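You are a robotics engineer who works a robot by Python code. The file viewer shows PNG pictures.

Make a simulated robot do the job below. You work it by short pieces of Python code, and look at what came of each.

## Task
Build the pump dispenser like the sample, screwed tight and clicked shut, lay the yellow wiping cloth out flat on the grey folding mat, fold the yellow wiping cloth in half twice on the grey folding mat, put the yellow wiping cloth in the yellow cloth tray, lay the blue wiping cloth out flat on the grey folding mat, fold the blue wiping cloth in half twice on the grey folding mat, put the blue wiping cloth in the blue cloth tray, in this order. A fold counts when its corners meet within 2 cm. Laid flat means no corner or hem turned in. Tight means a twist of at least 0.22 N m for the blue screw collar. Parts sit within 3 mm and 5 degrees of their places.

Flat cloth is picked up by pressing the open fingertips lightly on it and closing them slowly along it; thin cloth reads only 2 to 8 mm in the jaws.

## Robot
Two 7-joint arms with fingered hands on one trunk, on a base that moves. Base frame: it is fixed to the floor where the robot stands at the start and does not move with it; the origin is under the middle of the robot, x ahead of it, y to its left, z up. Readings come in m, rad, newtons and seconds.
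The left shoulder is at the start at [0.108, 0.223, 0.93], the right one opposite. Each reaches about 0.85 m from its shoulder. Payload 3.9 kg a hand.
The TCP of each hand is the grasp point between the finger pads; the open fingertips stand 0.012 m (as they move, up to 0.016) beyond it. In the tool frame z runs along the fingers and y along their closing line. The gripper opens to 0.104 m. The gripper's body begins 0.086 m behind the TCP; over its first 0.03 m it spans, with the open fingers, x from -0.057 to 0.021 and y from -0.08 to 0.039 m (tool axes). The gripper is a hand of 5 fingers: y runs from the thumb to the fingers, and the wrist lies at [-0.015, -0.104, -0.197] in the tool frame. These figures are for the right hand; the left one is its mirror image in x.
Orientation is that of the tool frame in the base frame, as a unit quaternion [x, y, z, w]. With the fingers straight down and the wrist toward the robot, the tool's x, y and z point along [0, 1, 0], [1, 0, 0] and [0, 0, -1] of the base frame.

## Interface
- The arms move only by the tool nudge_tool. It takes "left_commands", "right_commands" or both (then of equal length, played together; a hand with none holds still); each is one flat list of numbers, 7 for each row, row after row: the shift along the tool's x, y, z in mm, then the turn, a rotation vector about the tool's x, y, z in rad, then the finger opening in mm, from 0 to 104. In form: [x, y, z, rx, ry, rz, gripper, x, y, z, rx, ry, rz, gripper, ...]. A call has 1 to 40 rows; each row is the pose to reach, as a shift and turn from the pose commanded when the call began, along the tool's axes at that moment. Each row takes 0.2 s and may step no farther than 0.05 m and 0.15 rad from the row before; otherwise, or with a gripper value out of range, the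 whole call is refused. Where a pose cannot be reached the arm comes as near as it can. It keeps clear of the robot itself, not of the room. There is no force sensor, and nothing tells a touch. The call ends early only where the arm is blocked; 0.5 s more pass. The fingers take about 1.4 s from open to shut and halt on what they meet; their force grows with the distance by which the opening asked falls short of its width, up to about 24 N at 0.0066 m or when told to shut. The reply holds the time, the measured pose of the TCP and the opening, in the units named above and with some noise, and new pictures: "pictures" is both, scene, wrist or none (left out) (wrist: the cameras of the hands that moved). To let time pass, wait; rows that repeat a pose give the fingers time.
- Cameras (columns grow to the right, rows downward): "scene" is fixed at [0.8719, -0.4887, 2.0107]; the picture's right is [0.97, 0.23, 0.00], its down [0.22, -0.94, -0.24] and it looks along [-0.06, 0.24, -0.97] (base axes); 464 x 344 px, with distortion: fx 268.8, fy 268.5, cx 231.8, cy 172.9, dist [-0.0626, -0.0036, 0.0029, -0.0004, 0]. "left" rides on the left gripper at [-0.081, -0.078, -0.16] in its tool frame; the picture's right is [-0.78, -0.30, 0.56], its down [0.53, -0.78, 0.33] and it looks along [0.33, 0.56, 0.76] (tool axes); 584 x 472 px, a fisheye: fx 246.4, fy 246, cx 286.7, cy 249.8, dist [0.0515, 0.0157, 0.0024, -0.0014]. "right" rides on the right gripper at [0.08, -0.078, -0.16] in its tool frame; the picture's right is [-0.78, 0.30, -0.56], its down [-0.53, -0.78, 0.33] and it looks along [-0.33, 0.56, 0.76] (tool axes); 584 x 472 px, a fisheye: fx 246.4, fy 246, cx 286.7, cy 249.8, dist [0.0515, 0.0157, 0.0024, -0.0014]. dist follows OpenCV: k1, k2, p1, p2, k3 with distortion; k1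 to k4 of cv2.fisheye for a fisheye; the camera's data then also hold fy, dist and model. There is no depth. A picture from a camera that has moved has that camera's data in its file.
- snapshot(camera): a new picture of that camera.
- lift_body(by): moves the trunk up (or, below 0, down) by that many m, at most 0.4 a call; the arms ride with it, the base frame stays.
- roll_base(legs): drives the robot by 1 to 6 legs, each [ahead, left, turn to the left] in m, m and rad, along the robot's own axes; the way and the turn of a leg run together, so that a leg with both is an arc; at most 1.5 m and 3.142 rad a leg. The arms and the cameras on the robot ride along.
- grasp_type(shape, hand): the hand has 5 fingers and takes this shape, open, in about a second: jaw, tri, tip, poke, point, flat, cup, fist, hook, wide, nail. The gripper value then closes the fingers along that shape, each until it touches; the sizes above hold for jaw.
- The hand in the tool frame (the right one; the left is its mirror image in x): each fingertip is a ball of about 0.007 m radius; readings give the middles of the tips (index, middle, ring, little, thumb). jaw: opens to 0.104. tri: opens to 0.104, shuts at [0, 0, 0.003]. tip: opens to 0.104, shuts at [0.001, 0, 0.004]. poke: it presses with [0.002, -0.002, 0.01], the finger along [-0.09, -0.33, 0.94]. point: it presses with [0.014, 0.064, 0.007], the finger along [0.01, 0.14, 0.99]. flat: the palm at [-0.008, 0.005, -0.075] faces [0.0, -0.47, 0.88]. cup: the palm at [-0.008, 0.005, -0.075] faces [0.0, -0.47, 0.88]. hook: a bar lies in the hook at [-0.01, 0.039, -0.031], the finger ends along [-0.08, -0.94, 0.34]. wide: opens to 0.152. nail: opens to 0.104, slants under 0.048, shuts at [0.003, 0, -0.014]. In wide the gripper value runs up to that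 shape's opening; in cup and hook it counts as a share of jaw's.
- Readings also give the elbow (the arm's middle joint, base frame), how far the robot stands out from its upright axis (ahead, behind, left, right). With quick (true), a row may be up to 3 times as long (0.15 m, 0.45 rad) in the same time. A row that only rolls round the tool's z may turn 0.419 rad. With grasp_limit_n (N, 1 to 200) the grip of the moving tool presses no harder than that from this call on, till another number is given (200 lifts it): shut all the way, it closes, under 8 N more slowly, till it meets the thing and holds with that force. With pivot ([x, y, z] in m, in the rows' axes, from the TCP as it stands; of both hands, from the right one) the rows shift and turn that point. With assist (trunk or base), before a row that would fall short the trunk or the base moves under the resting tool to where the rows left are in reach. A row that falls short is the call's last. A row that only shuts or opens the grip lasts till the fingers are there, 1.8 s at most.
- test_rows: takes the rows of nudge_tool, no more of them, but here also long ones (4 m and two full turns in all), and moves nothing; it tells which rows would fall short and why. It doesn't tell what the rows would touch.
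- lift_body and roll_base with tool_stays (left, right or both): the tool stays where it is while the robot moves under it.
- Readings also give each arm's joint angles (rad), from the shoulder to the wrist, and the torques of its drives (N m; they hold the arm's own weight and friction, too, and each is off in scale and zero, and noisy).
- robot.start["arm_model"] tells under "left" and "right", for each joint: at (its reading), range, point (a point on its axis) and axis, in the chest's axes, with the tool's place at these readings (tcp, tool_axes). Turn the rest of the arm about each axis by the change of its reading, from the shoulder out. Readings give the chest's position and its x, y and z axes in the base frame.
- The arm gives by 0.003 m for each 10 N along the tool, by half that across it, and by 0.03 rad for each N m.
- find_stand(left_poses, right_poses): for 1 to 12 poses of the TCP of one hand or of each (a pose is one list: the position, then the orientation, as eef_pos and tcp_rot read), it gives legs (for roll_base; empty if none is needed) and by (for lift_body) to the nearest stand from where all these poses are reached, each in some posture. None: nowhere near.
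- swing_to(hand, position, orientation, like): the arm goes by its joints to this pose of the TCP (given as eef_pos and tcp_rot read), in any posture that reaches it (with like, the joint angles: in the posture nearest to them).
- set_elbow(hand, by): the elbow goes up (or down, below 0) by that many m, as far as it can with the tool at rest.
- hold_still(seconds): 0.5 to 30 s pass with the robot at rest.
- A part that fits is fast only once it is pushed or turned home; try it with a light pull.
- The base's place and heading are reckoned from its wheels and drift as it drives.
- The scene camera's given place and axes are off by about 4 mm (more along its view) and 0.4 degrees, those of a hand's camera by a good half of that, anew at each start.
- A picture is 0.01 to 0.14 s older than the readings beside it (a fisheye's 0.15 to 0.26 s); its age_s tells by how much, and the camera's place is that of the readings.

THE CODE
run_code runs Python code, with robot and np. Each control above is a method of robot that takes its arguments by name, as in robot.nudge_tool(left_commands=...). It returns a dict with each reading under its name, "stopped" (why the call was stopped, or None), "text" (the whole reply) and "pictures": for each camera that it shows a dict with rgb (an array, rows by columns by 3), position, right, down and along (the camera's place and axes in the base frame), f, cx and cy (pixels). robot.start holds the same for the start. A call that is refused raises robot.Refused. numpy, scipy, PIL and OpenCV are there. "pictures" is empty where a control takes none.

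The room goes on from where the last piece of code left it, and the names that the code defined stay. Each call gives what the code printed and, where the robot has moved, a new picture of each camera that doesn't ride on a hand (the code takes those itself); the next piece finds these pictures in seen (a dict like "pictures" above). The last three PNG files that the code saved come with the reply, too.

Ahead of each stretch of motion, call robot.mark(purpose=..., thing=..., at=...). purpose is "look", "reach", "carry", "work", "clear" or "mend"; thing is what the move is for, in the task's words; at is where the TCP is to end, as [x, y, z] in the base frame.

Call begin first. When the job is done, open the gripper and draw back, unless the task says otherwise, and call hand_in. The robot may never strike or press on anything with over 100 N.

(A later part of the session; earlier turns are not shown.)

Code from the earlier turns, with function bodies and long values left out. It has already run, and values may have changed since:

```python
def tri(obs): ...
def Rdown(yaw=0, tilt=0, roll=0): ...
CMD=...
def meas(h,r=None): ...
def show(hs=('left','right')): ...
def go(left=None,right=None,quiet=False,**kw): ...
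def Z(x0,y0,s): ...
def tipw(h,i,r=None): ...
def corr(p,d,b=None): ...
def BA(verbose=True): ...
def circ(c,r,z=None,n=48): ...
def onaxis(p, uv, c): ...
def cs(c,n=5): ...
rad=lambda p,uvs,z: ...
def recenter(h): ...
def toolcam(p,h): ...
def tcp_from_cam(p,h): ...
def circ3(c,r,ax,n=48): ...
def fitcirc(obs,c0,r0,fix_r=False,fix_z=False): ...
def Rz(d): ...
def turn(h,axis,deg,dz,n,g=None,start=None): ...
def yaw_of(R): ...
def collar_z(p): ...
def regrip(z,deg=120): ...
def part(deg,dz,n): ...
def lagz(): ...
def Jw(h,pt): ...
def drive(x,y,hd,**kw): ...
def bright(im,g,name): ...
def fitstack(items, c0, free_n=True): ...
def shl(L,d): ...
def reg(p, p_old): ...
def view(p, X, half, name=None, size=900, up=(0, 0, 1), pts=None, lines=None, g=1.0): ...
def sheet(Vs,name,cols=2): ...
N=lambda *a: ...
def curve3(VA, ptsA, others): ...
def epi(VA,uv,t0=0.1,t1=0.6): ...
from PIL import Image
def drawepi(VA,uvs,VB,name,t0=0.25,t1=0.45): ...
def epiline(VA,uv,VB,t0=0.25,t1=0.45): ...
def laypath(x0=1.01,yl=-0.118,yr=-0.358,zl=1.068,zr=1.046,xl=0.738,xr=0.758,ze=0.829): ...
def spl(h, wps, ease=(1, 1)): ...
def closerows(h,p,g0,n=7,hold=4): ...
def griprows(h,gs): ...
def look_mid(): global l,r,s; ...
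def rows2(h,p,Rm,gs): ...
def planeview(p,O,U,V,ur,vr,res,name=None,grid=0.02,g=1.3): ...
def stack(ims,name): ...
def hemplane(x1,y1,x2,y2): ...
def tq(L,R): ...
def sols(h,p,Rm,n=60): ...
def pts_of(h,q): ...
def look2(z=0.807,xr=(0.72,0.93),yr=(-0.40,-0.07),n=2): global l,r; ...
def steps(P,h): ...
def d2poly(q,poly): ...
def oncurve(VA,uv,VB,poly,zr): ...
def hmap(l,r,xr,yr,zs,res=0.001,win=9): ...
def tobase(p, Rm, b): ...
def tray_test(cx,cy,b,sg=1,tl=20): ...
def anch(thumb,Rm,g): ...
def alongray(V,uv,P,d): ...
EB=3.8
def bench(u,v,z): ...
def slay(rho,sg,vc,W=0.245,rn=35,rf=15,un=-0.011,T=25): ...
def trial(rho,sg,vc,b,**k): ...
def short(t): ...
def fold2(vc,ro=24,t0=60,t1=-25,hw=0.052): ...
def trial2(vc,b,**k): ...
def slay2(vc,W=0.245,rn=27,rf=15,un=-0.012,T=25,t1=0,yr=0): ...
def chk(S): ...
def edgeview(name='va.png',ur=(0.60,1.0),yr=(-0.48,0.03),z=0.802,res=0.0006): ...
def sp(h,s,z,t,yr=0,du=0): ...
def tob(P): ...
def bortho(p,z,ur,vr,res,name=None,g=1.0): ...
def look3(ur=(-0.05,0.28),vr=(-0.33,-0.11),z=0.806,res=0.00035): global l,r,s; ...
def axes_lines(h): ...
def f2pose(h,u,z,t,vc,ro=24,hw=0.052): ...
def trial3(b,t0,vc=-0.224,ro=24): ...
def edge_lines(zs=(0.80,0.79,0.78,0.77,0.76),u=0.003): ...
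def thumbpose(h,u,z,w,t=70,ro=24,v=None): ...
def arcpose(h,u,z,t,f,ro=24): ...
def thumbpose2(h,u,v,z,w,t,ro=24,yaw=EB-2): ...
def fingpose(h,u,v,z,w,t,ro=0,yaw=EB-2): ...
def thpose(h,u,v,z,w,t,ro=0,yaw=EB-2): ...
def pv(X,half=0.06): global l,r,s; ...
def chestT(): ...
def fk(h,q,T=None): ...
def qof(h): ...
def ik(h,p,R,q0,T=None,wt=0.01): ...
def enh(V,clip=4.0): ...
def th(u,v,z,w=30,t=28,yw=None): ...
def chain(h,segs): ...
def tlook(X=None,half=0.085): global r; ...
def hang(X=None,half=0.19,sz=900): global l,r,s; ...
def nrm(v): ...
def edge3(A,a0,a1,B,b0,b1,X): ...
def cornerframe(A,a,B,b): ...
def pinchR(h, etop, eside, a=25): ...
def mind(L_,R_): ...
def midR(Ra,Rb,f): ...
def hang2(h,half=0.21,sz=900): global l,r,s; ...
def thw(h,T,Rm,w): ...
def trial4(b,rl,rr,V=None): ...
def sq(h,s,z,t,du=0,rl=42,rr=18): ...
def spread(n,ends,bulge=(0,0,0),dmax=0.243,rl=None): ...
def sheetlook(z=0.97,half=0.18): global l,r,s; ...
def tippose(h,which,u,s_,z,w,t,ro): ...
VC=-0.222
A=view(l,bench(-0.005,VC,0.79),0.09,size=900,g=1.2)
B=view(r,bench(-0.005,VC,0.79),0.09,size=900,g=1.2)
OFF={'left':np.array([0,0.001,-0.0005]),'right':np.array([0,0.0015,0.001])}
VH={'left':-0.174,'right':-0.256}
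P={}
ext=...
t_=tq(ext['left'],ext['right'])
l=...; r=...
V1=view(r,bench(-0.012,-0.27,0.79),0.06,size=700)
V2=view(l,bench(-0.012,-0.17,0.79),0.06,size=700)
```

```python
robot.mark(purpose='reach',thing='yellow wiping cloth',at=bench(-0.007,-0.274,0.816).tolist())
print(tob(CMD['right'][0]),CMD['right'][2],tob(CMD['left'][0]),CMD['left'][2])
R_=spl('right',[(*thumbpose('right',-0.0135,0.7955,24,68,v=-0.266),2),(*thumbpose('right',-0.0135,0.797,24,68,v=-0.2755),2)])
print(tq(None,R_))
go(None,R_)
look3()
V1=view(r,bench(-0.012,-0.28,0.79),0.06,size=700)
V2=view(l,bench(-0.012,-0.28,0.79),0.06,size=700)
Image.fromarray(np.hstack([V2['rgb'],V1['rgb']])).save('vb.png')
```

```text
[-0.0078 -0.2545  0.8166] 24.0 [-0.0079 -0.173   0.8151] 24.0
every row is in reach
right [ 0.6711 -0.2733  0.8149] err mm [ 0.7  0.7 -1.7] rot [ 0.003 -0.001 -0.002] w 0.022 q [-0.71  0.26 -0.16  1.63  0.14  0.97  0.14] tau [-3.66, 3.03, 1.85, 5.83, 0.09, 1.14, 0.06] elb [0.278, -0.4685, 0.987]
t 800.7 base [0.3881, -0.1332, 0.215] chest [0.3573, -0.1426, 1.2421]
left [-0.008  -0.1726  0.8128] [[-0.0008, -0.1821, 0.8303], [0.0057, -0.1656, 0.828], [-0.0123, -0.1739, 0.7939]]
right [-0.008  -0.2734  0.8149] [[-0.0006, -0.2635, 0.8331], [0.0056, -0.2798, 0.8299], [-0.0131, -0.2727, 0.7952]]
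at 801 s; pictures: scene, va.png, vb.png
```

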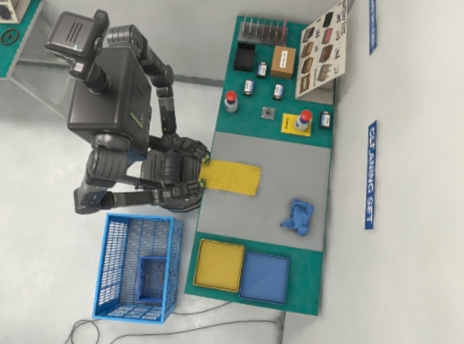

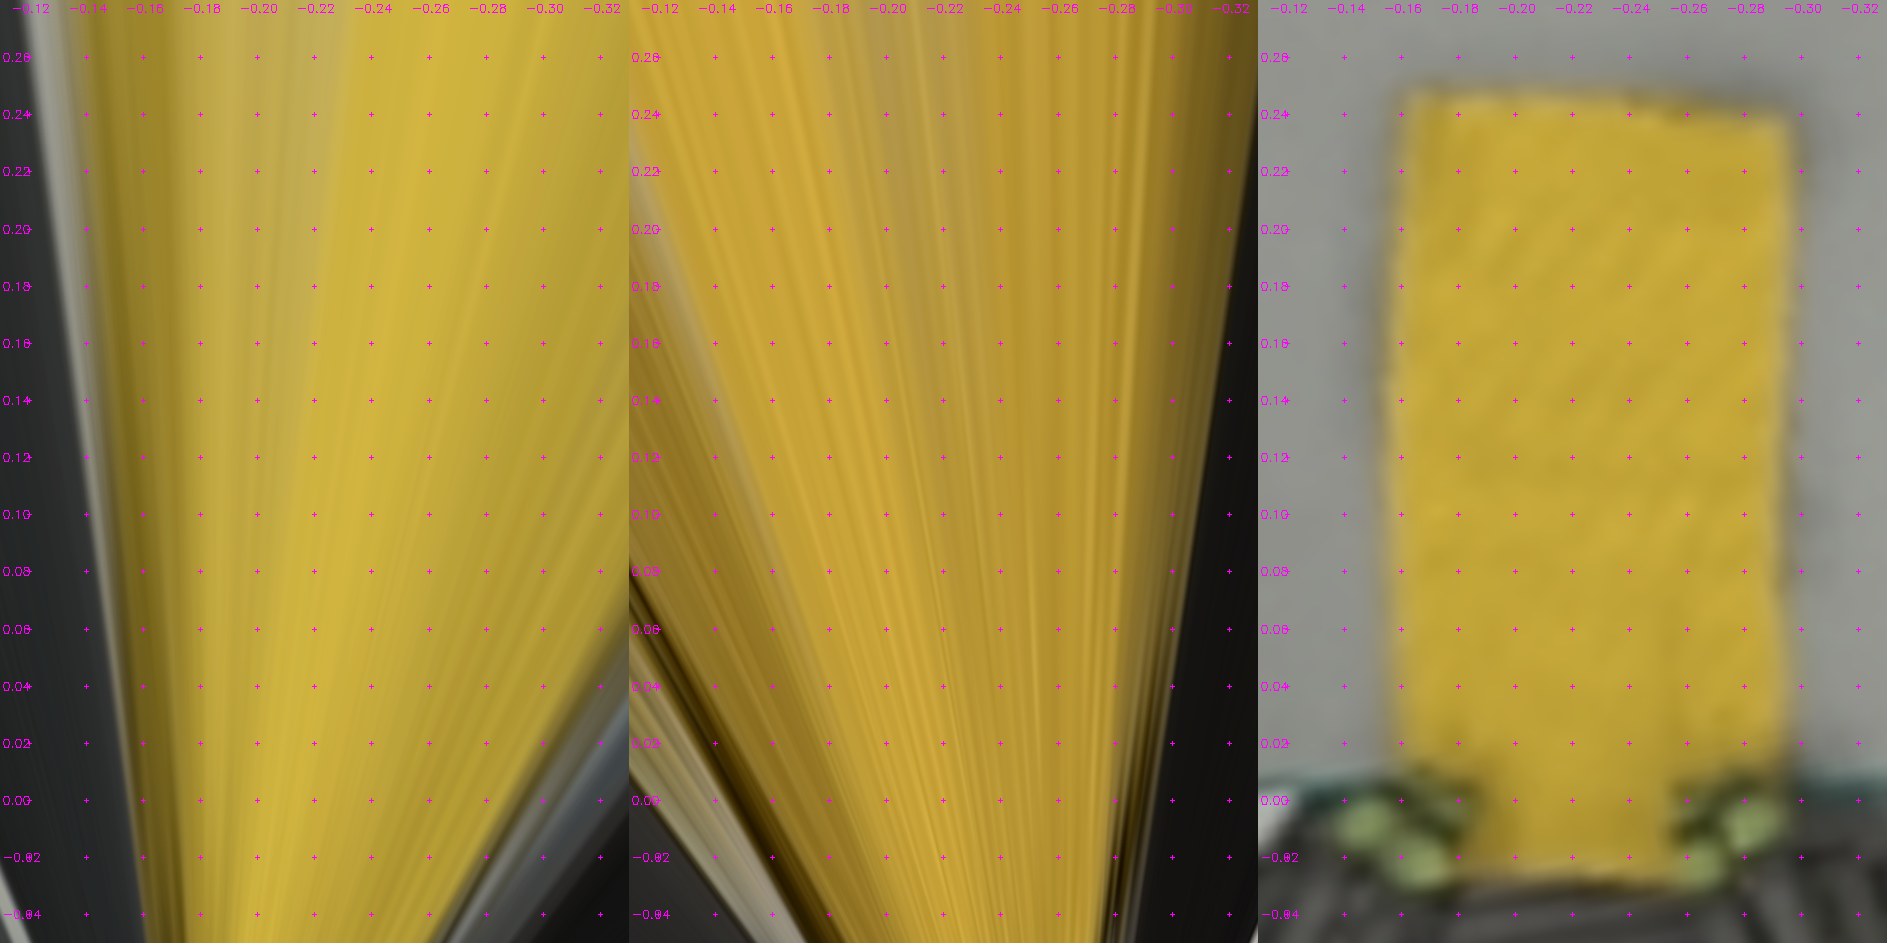

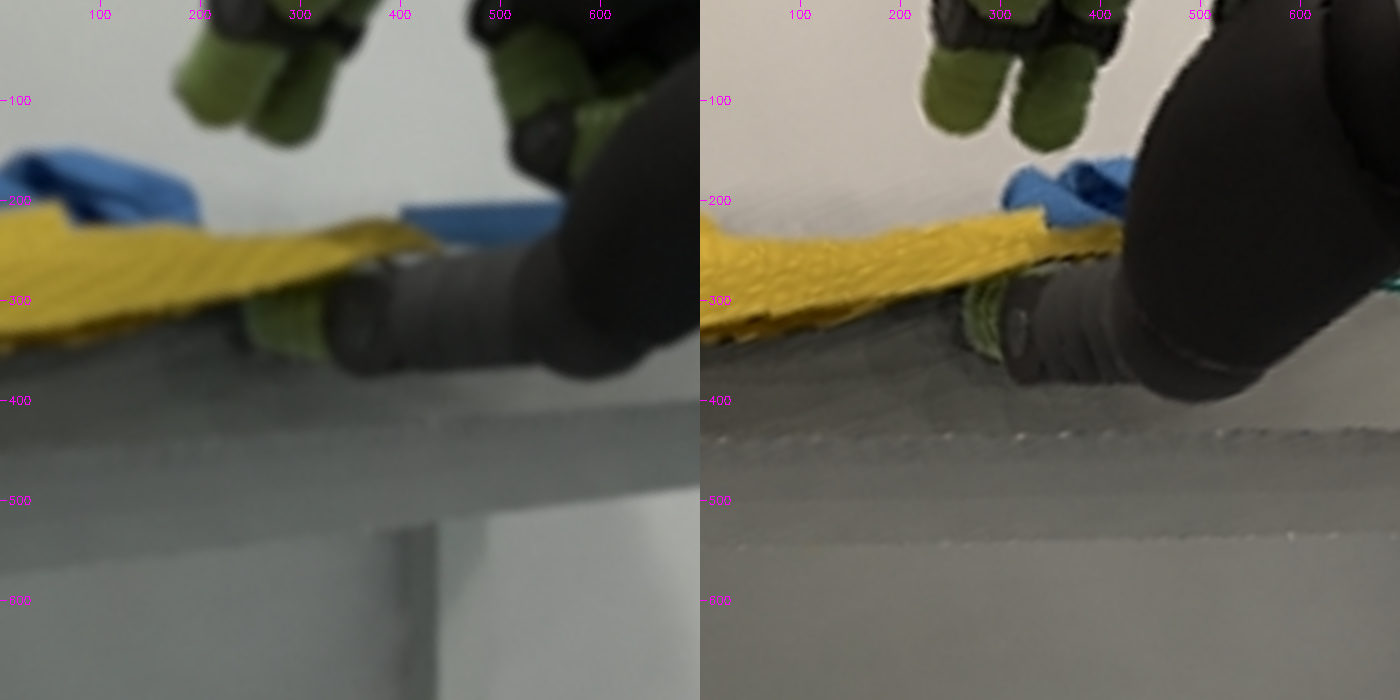

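```python
l=cs('left',8);r=cs('right',8)
V1=view(r,bench(-0.02,-0.275,0.805),0.035,size=900,g=1.3)
V2=view(l,bench(-0.02,-0.275,0.805),0.035,size=900,g=1.3)
Image.fromarray(np.hstack([V2['rgb'],V1['rgb']])).save('vb.png')
print(tob(l['position']),tob(r['position']))
```

```text
[-0.2001 -0.18    0.8099] [-0.2055 -0.2642  0.8097]
at 801 s; pictures: vb.png
```

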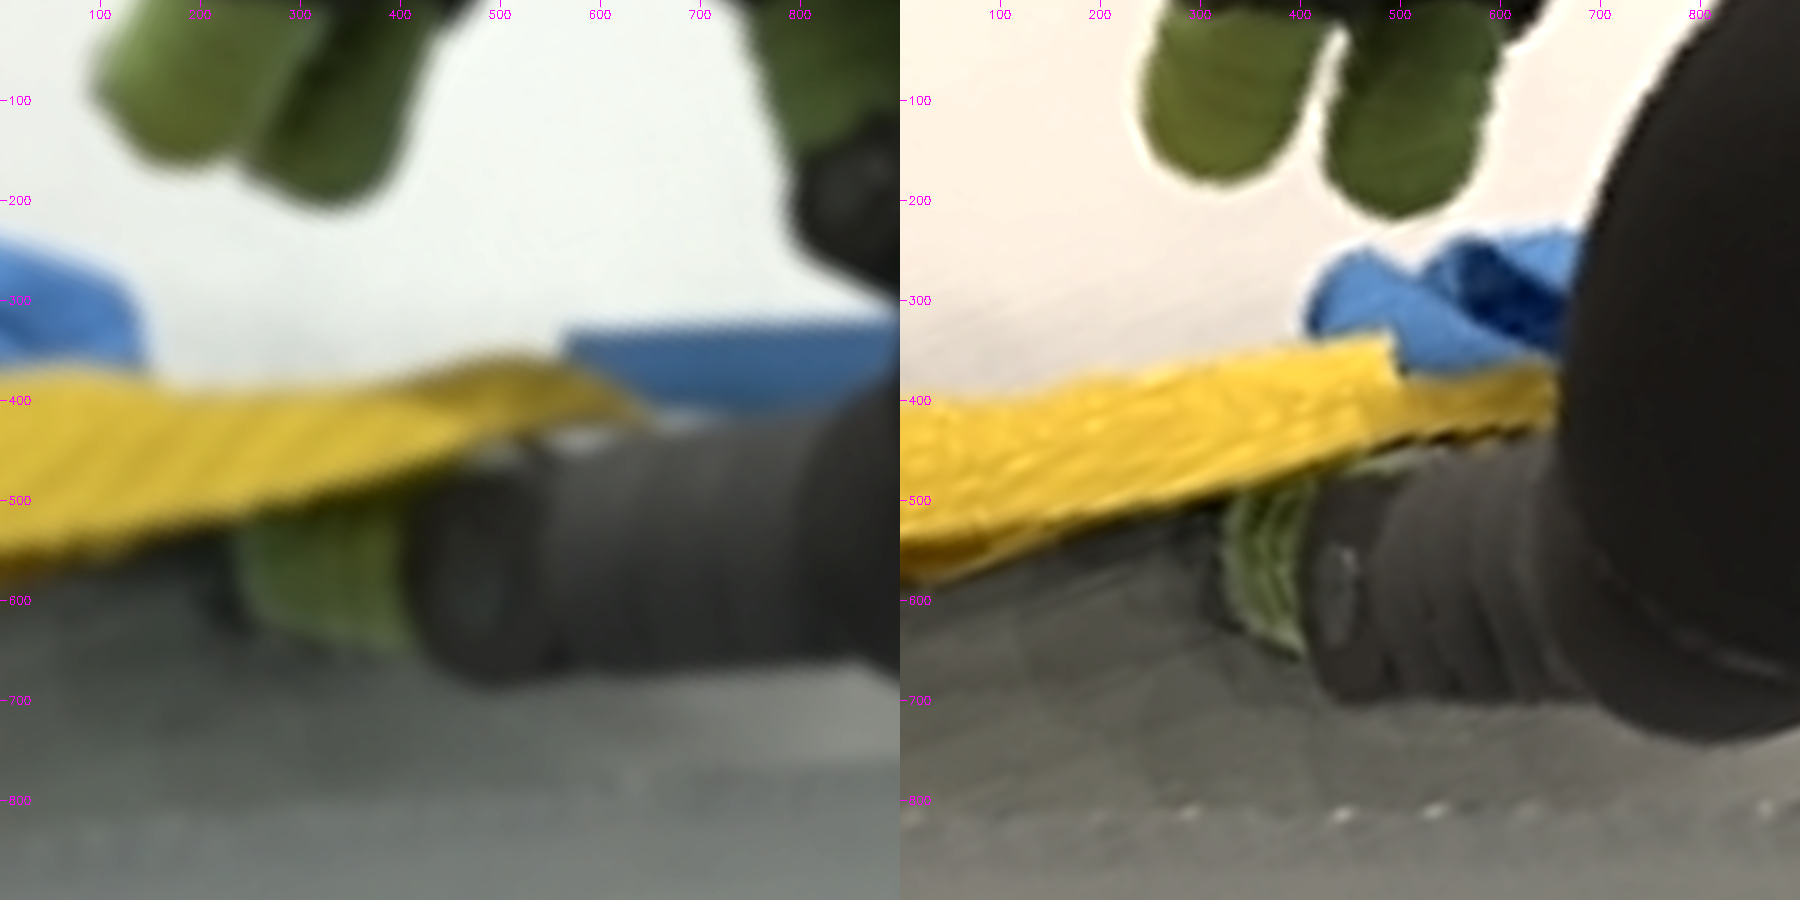

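```python
VH['right']=-0.272
W_={h:spl(h,[(*thumbpose(h,-0.0125,0.799,10,68),2),(*thumbpose(h,-0.0125,0.800,0,68),2)]) for h in ('left','right')}
for h in W_: W_[h]+= [W_[h][-1]]*2
print(tq(W_['left'],W_['right']))
go(W_['left'],W_['right'],grasp_limit_n=9)
robot.mark(purpose='work',thing='yellow wiping cloth',at=bench(0.21,-0.225,0.83).tolist())
A1={h:spl(h,[(*arcpose(h,-0.006,0.832,58,0.05),3),(*arcpose(h,0.035,0.882,33,0.25),5)],ease=(1,1)) for h in ('left','right')}
print(tq(A1['left'],A1['right']))
l=cs('left',4);r=cs('right',4)
V1=view(r,bench(-0.012,-0.27,0.805),0.05,size=900,g=1.2)
V2=view(l,bench(-0.012,-0.25,0.805),0.07,size=900,g=1.2)
Image.fromarray(np.hstack([V2['rgb'],V1['rgb']])).save('vb.png')
```

```text
every row is in reach
left [ 0.6607 -0.1736  0.8061] err mm [ 0.6 -0.2 -0.9] rot [ 0.    -0.002 -0.001] w 0.0 q [ 0.12  0.26 -1.55  1.38 -1.98 -1.21  2.37] tau [2.57, -1.92, 0.97, 4.76, -0.26, 0.02, 0.0] elb [0.3789, 0.1597, 0.925]
right [ 0.6667 -0.2706  0.8075] err mm [ 0.1  0.1 -1. ] rot [ 0.002 -0.002 -0.003] w 0.0 q [-0.7   0.25 -0.16  1.6   0.13  1.    0.13] tau [-3.11, 2.93, 1.15, 4.89, -0.03, 0.87, 0.06] elb [0.2741, -0.4658, 0.9882]
t 802.3 base [0.3881, -0.1332, 0.215] chest [0.3567, -0.1425, 1.2421]
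every row is in reach
at 802 s; pictures: scene, vb.png
```

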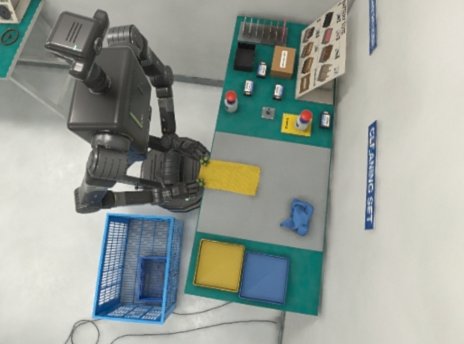

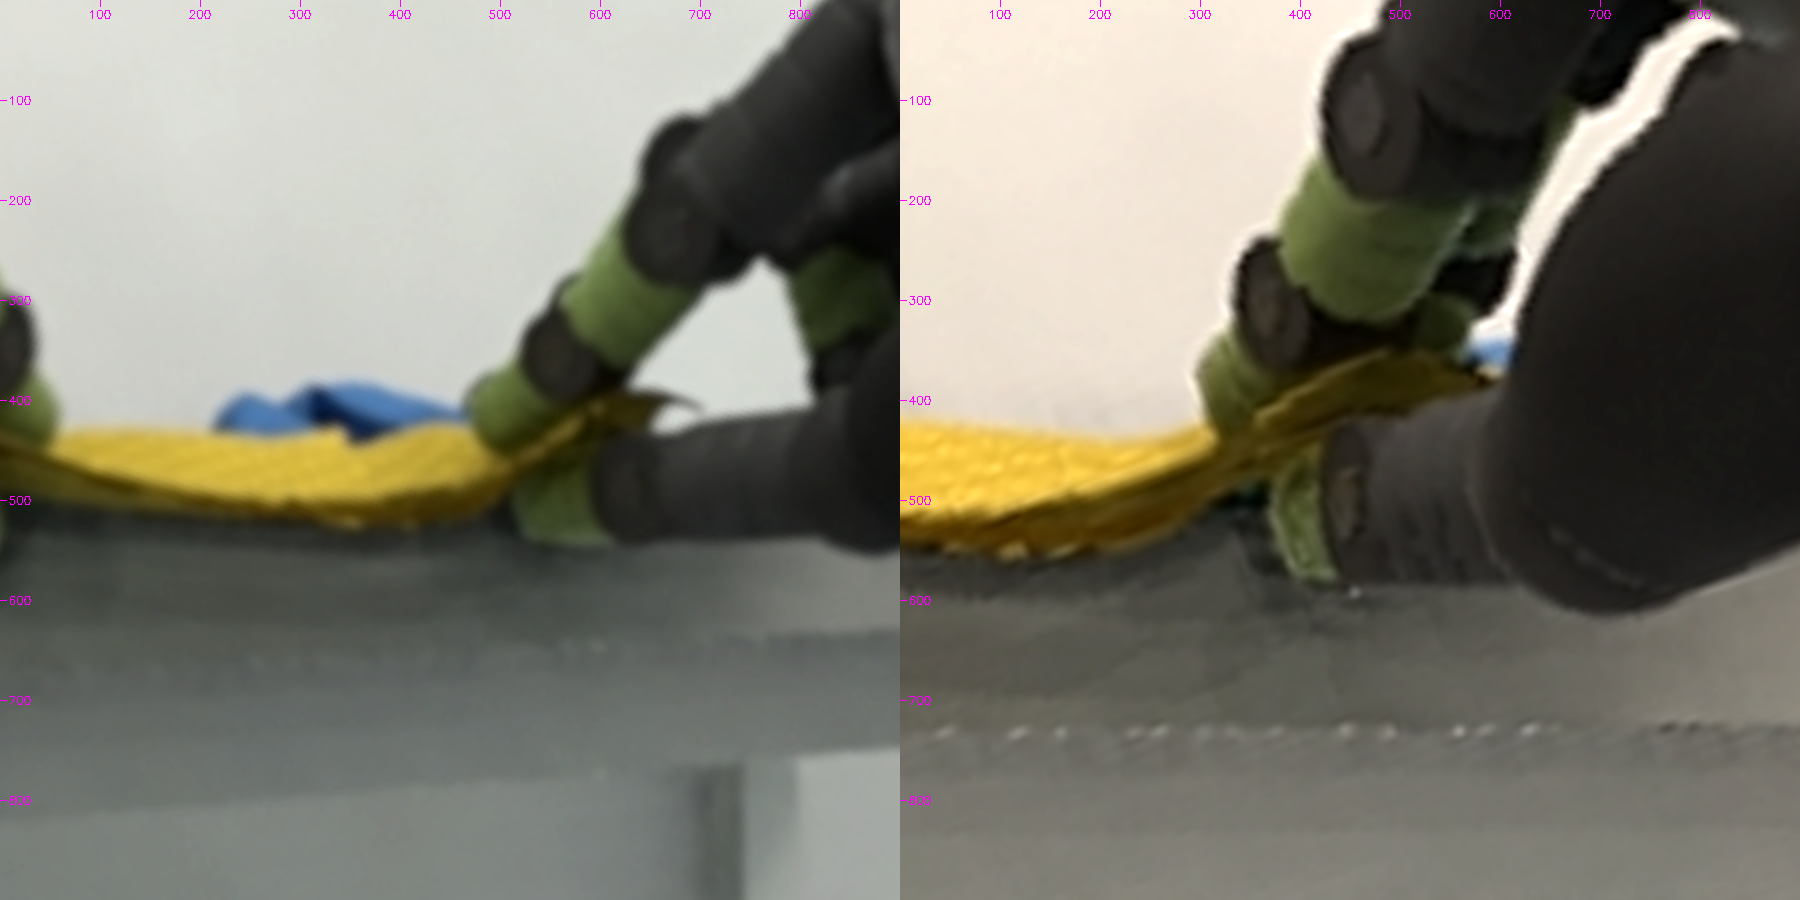

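```python
def arcpose(h,u,z,t,f,ro=24,dv=-0.003,sk=0.0035,dy=-3):
    sn=1 if h=='left' else -1
    v=VH[h]+f*dv+sn*0.001
    return bench(u+sn*sk*f,v,z)+OFF[h],Rdown(EB+dy*f,t,-sn*ro),0
A1={h:spl(h,[(*arcpose(h,-0.006,0.832,58,0.05),3),(*arcpose(h,0.035,0.882,33,0.25),5),(*arcpose(h,0.107,0.913,3,0.55),6),(*arcpose(h,0.159,0.898,-14,0.8),4),(*arcpose(h,0.190,0.866,-23,0.95),3)]) for h in ('left','right')}
t_=tq(A1['left'],A1['right']);print(t_)
if t_.startswith('every'):
    go(A1['left'],A1['right'])
    look3(ur=(0.05,0.30))
    Image.fromarray(np.hstack([view(l,bench(0.2,-0.225,0.83),0.11,size=900,g=1.15)['rgb'],view(r,bench(0.2,-0.225,0.83),0.11,size=900)['rgb']])).save('vb.png')
```

```text
every row is in reach
left [ 0.8659 -0.1619  0.8644] err mm [ 0.3 -0.2 -1.1] rot [ 0.     0.001 -0.001] w 0.0 q [ 0.79 -0.04 -0.9   1.23  0.66 -1.35  0.89] tau [14.37, -3.34, 3.92, 5.4, 0.05, 0.56, 0.05] elb [0.5904, 0.1073, 1.021]
right [ 0.8667 -0.2624  0.8682] err mm [ 1.2 -1.   1.2] rot [-0.003  0.    -0.   ] w 0.0 q [ 0.28  0.35 -0.03  1.78  0.61 -1.65  0.59] tau [10.71, 5.59, 3.29, 5.23, 0.15, 0.48, 0.05] elb [0.5722, -0.4377, 0.9525]
t 808.0 base [0.3881, -0.1332, 0.215] chest [0.3618, -0.1423, 1.2432]
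left [ 0.1937 -0.1751  0.8644] [[0.1958, -0.1865, 0.8633], [0.1941, -0.1716, 0.8551], [0.1836, -0.176, 0.8653]]
right [ 0.1879 -0.2755  0.8682] [[0.1908, -0.2647, 0.8677], [0.19, -0.2795, 0.8591], [0.1792, -0.273, 0.867]]
at 808 s; pictures: scene, va.png, vb.png
```

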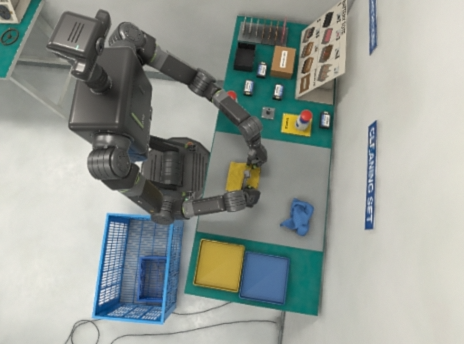

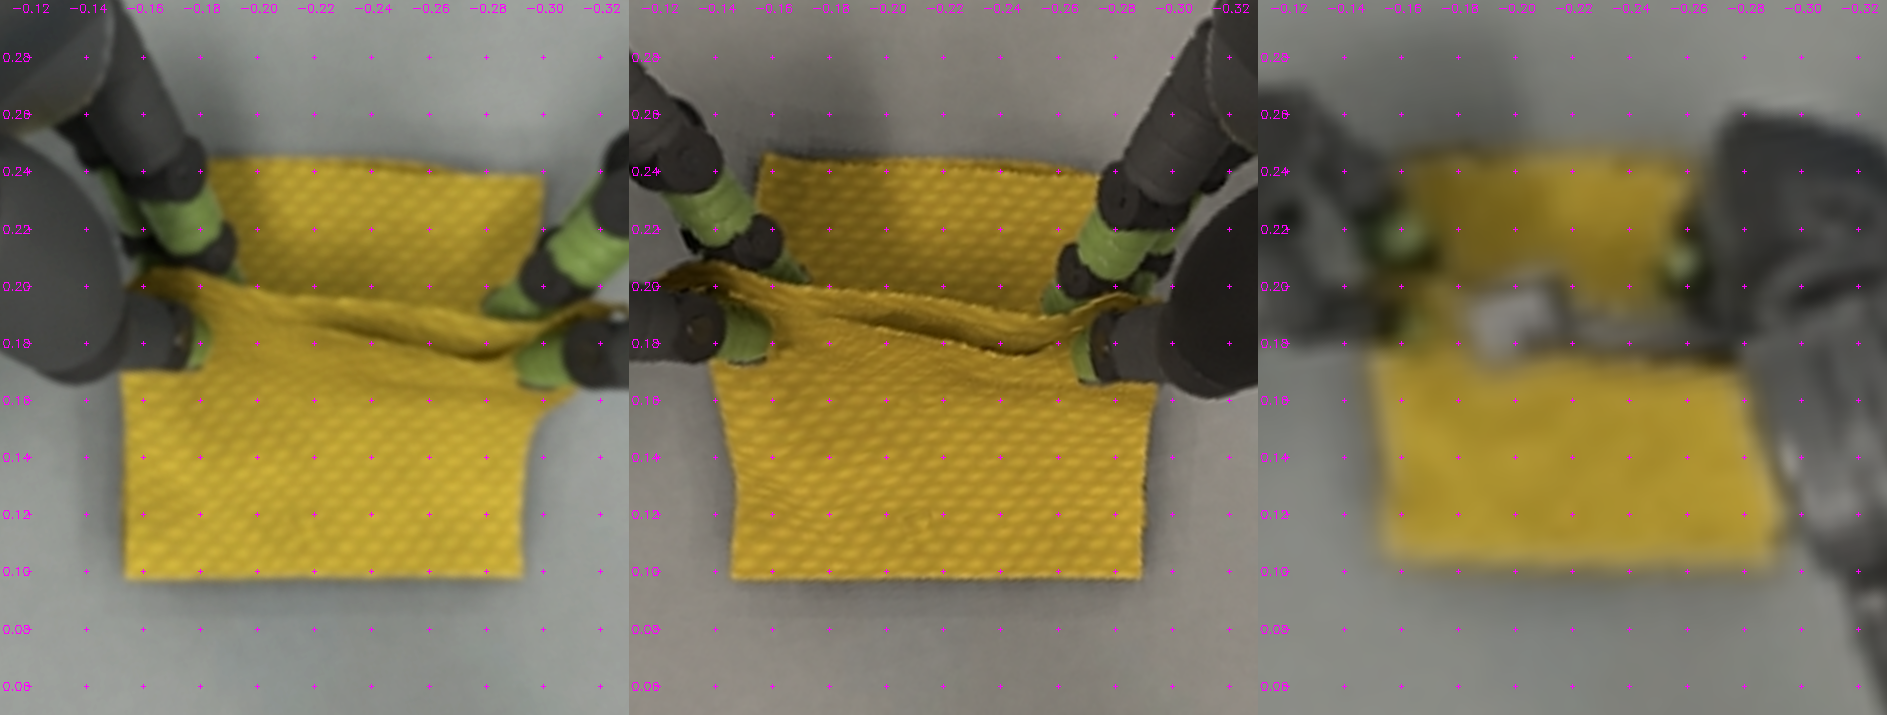

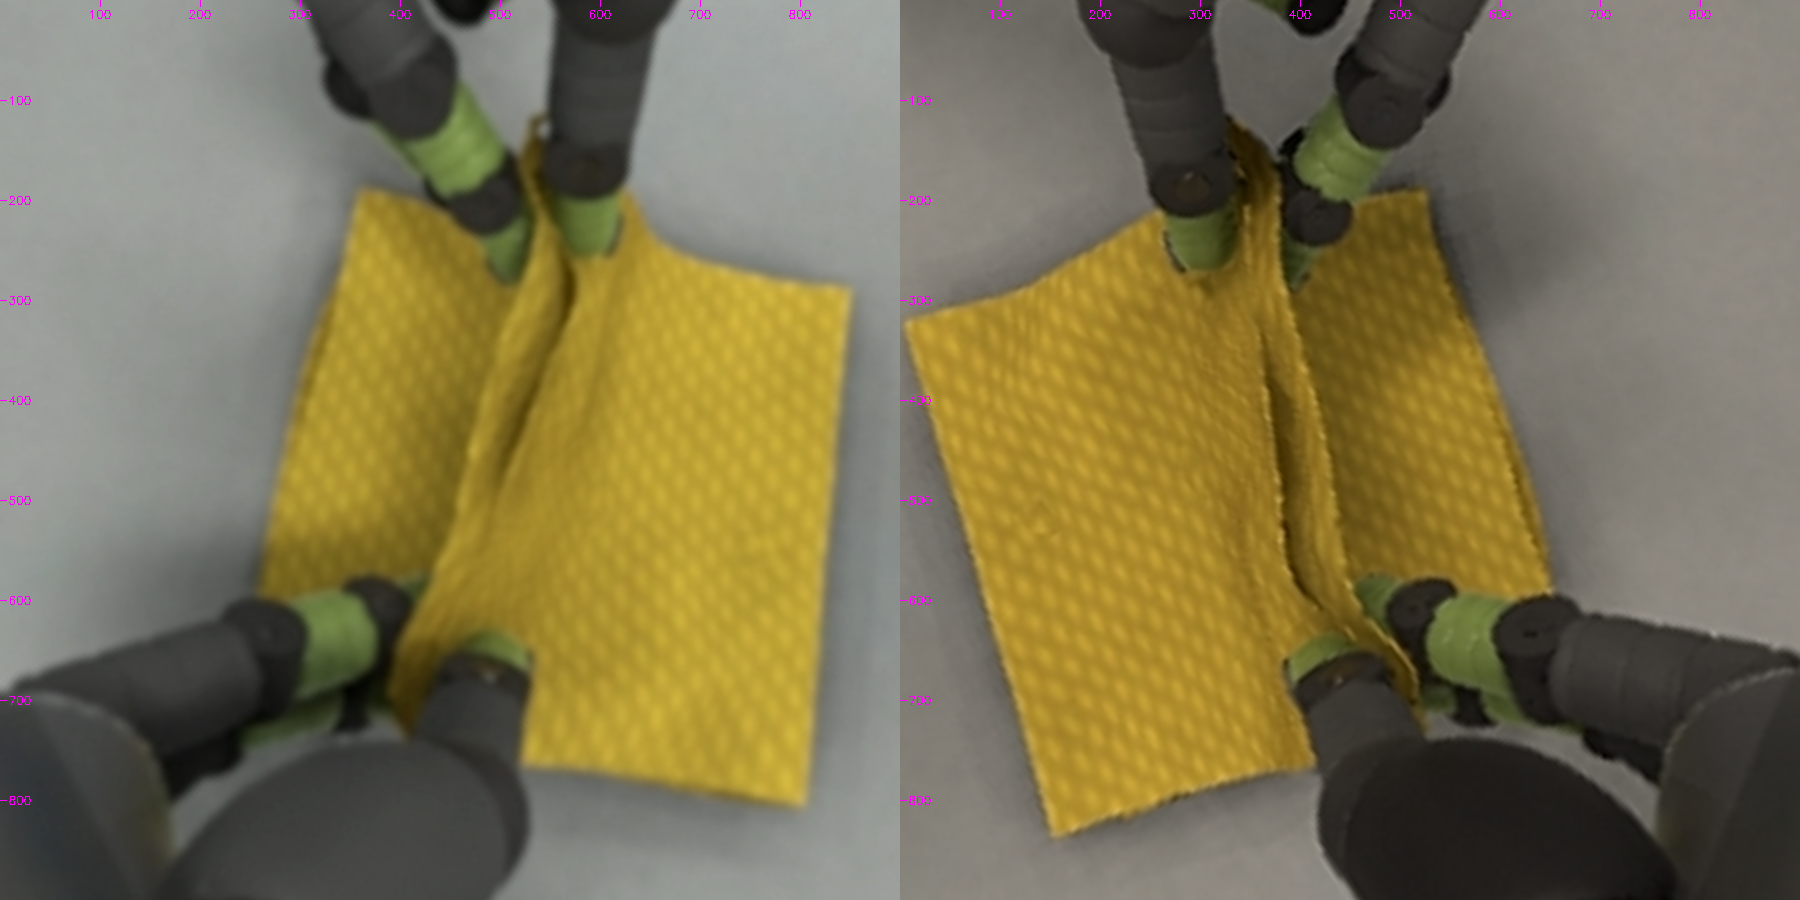

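```python
OFF['left']=np.array([0,0.0005,0.0008]);OFF['right']=np.array([-0.0008,0.0015,-0.0005])
A2={h:spl(h,[(*arcpose(h,0.205,0.847,-26,1),2),(*arcpose(h,0.2125,0.831,-28,1),3)]) for h in ('left','right')}
t_=tq(A2['left'],A2['right']);print(t_)
if t_.startswith('every'):
    go(A2['left'],A2['right'])
    look3(ur=(0.05,0.30))
    Vl=view(l,bench(0.2,-0.225,0.82),0.11,size=900,g=1.15);Vr=view(r,bench(0.2,-0.225,0.82),0.11,size=900)
    Image.fromarray(np.hstack([Vl['rgb'],Vr['rgb']])).save('vb.png')
    print(tob(l['position']),tob(r['position']))
```

```text
every row is in reach
left [ 0.8894 -0.1617  0.8333] err mm [ 1.2 -0.9  1.5] rot [-0.005 -0.003 -0.   ] w 0.0 q [ 0.93 -0.09 -1.05  0.92  0.9  -1.2   0.83] tau [15.64, -2.92, 4.11, 5.39, 0.05, 0.56, 0.11] elb [0.6231, 0.0963, 1.0532]
right [ 0.8876 -0.2585  0.8304] err mm [ 0.6  1.5 -0.1] rot [-0.003  0.001  0.005] w 0.0 q [ 0.36  0.33 -0.07  1.56  0.62 -1.61  0.54] tau [11.56, 4.84, 3.2, 6.19, 0.21, 0.45, 0.08] elb [0.5896, -0.4278, 0.9605]
t 809.6 base [0.3881, -0.1332, 0.215] chest [0.3625, -0.1417, 1.2411]
left [ 0.2172 -0.1765  0.8333] [[0.2191, -0.1879, 0.832], [0.2168, -0.1729, 0.824], [0.2072, -0.1773, 0.835]]
right [ 0.209  -0.2729  0.8304] [[0.2118, -0.2622, 0.8296], [0.2103, -0.2769, 0.8211], [0.2003, -0.2705, 0.83]]
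[ 0.2314 -0.1841  1.0238] [ 0.2244 -0.2649  1.0252]
at 810 s; pictures: scene, va.png, vb.png
```

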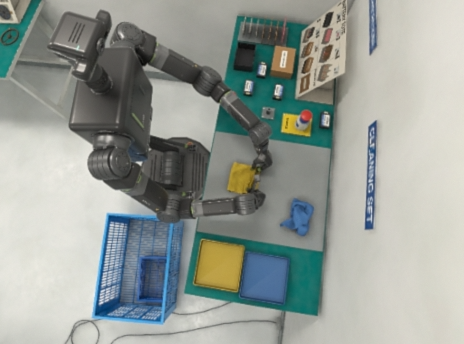

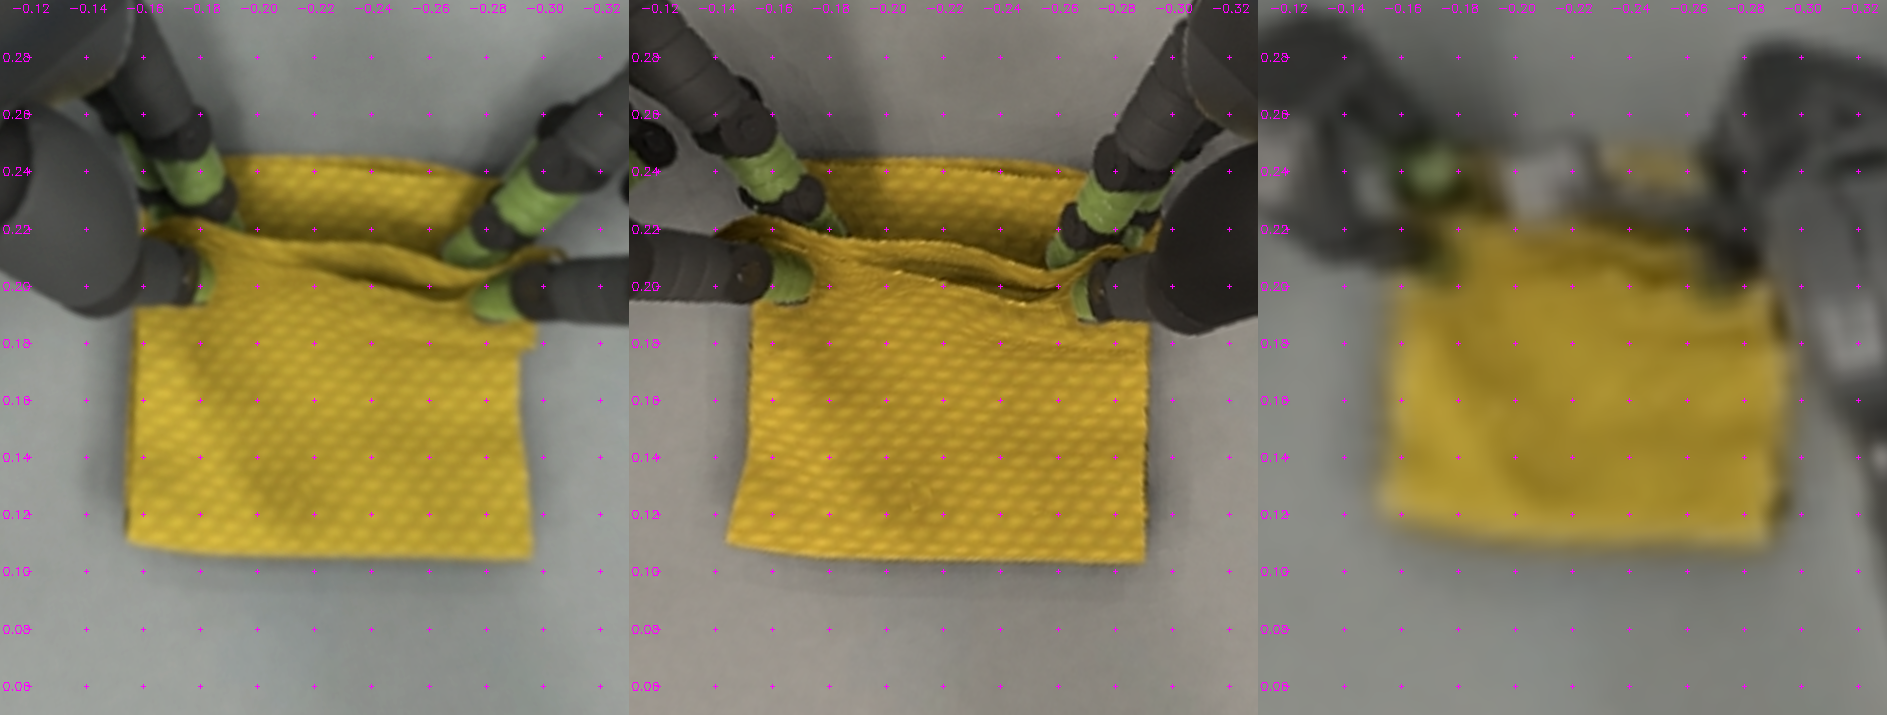

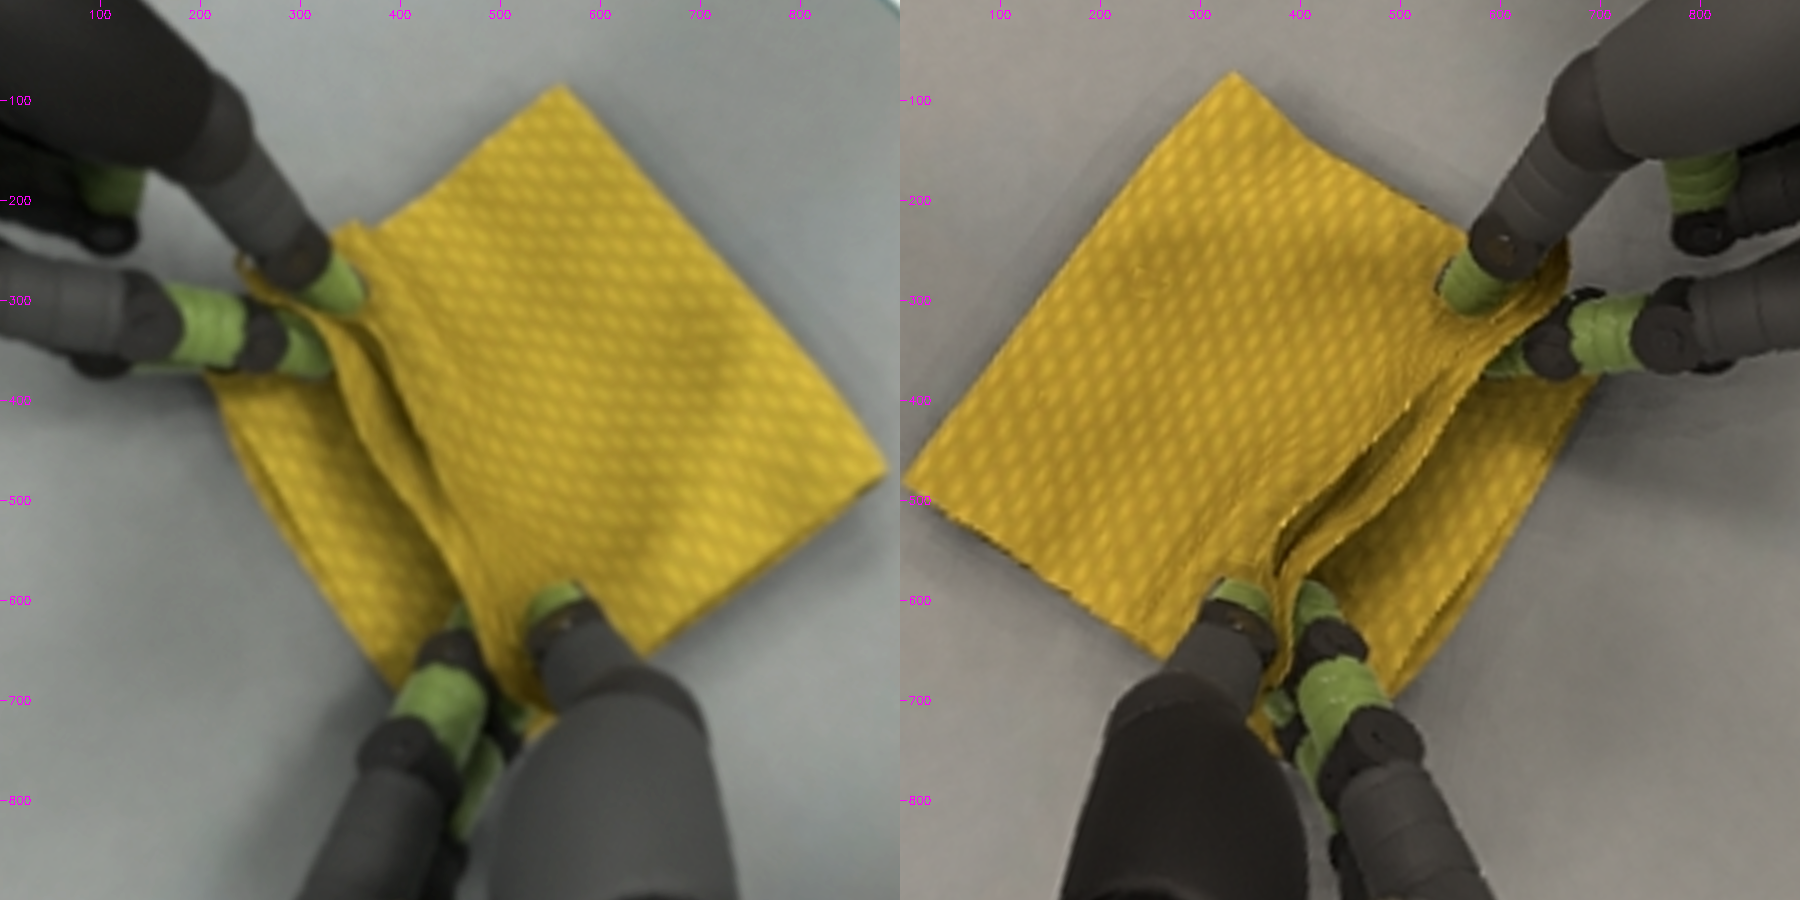

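```python
robot.mark(purpose='clear',thing='yellow wiping cloth',at=bench(0.24,-0.225,0.90).tolist())
TV={'left':-0.1775,'right':-0.272}
def relpath(h,du):
    sn=1 if h=='left' else -1
    pts=[(0.2145,0,0.829,16,-20,3),(0.224,0,0.826,30,-5,3),(0.247,0,0.824,30,5,3),(0.266,0,0.828,30,7,2),(0.268,0.01,0.86,30,9,2),(0.245,0.03,0.90,30,12,3)]
    return spl(h,[(*thumbpose2(h,u+du+sn*0.0035,TV[h]+sn*dv,z,w,t,yaw=EB-3),n) for u,dv,z,w,t,n in pts])
A3={h:relpath(h,-0.010) for h in ('left','right')}
t_=tq(A3['left'],A3['right']);print(t_)
if t_.startswith('every'):
    go(A3['left'],A3['right'])
    look3(ur=(0.05,0.30),z=0.810)
    Vl=view(l,bench(0.2,-0.225,0.81),0.11,size=900,g=1.15);Vr=view(r,bench(0.2,-0.225,0.81),0.11,size=900)
    Image.fromarray(np.hstack([Vl['rgb'],Vr['rgb']])).save('vb.png')
    print(tob(l['position']),tob(r['position']))
```

```text
every row is in reach
left [ 0.9283 -0.1299  0.9069] err mm [-1.4 -0.5 -1.2] rot [0.    0.006 0.003] w 0.03 q [ 0.86  0.2  -1.18  1.49  0.33 -0.88  1.17] tau [14.71, -2.37, 5.37, 5.03, -0.47, 0.83, 0.06] elb [0.5877, 0.1867, 1.0344]
right [ 0.9333 -0.2848  0.9076] err mm [1.1 0.6 0.8] rot [-0.001  0.002  0.001] w 0.029 q [ 0.12  0.37  0.05  1.92  0.52 -1.09  0.38] tau [9.62, 6.05, 3.23, 5.78, 0.23, 0.97, 0.05] elb [0.5248, -0.4534, 0.9431]
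t 813.2 base [0.3881, -0.1332, 0.215] chest [0.3617, -0.1418, 1.2438]
left [ 0.2581 -0.1473  0.9069] [[0.2789, -0.1586, 0.9111], [0.2817, -0.141, 0.9046], [0.2357, -0.1473, 0.8998]]
right [ 0.2528 -0.3022  0.9076] [[0.275, -0.2942, 0.9118], [0.2756, -0.3102, 0.9051], [0.2316, -0.3004, 0.9]]
[ 0.1462 -0.1505  1.0648] [ 0.1393 -0.2855  1.0672]
at 813 s; pictures: scene, va.png, vb.png
```

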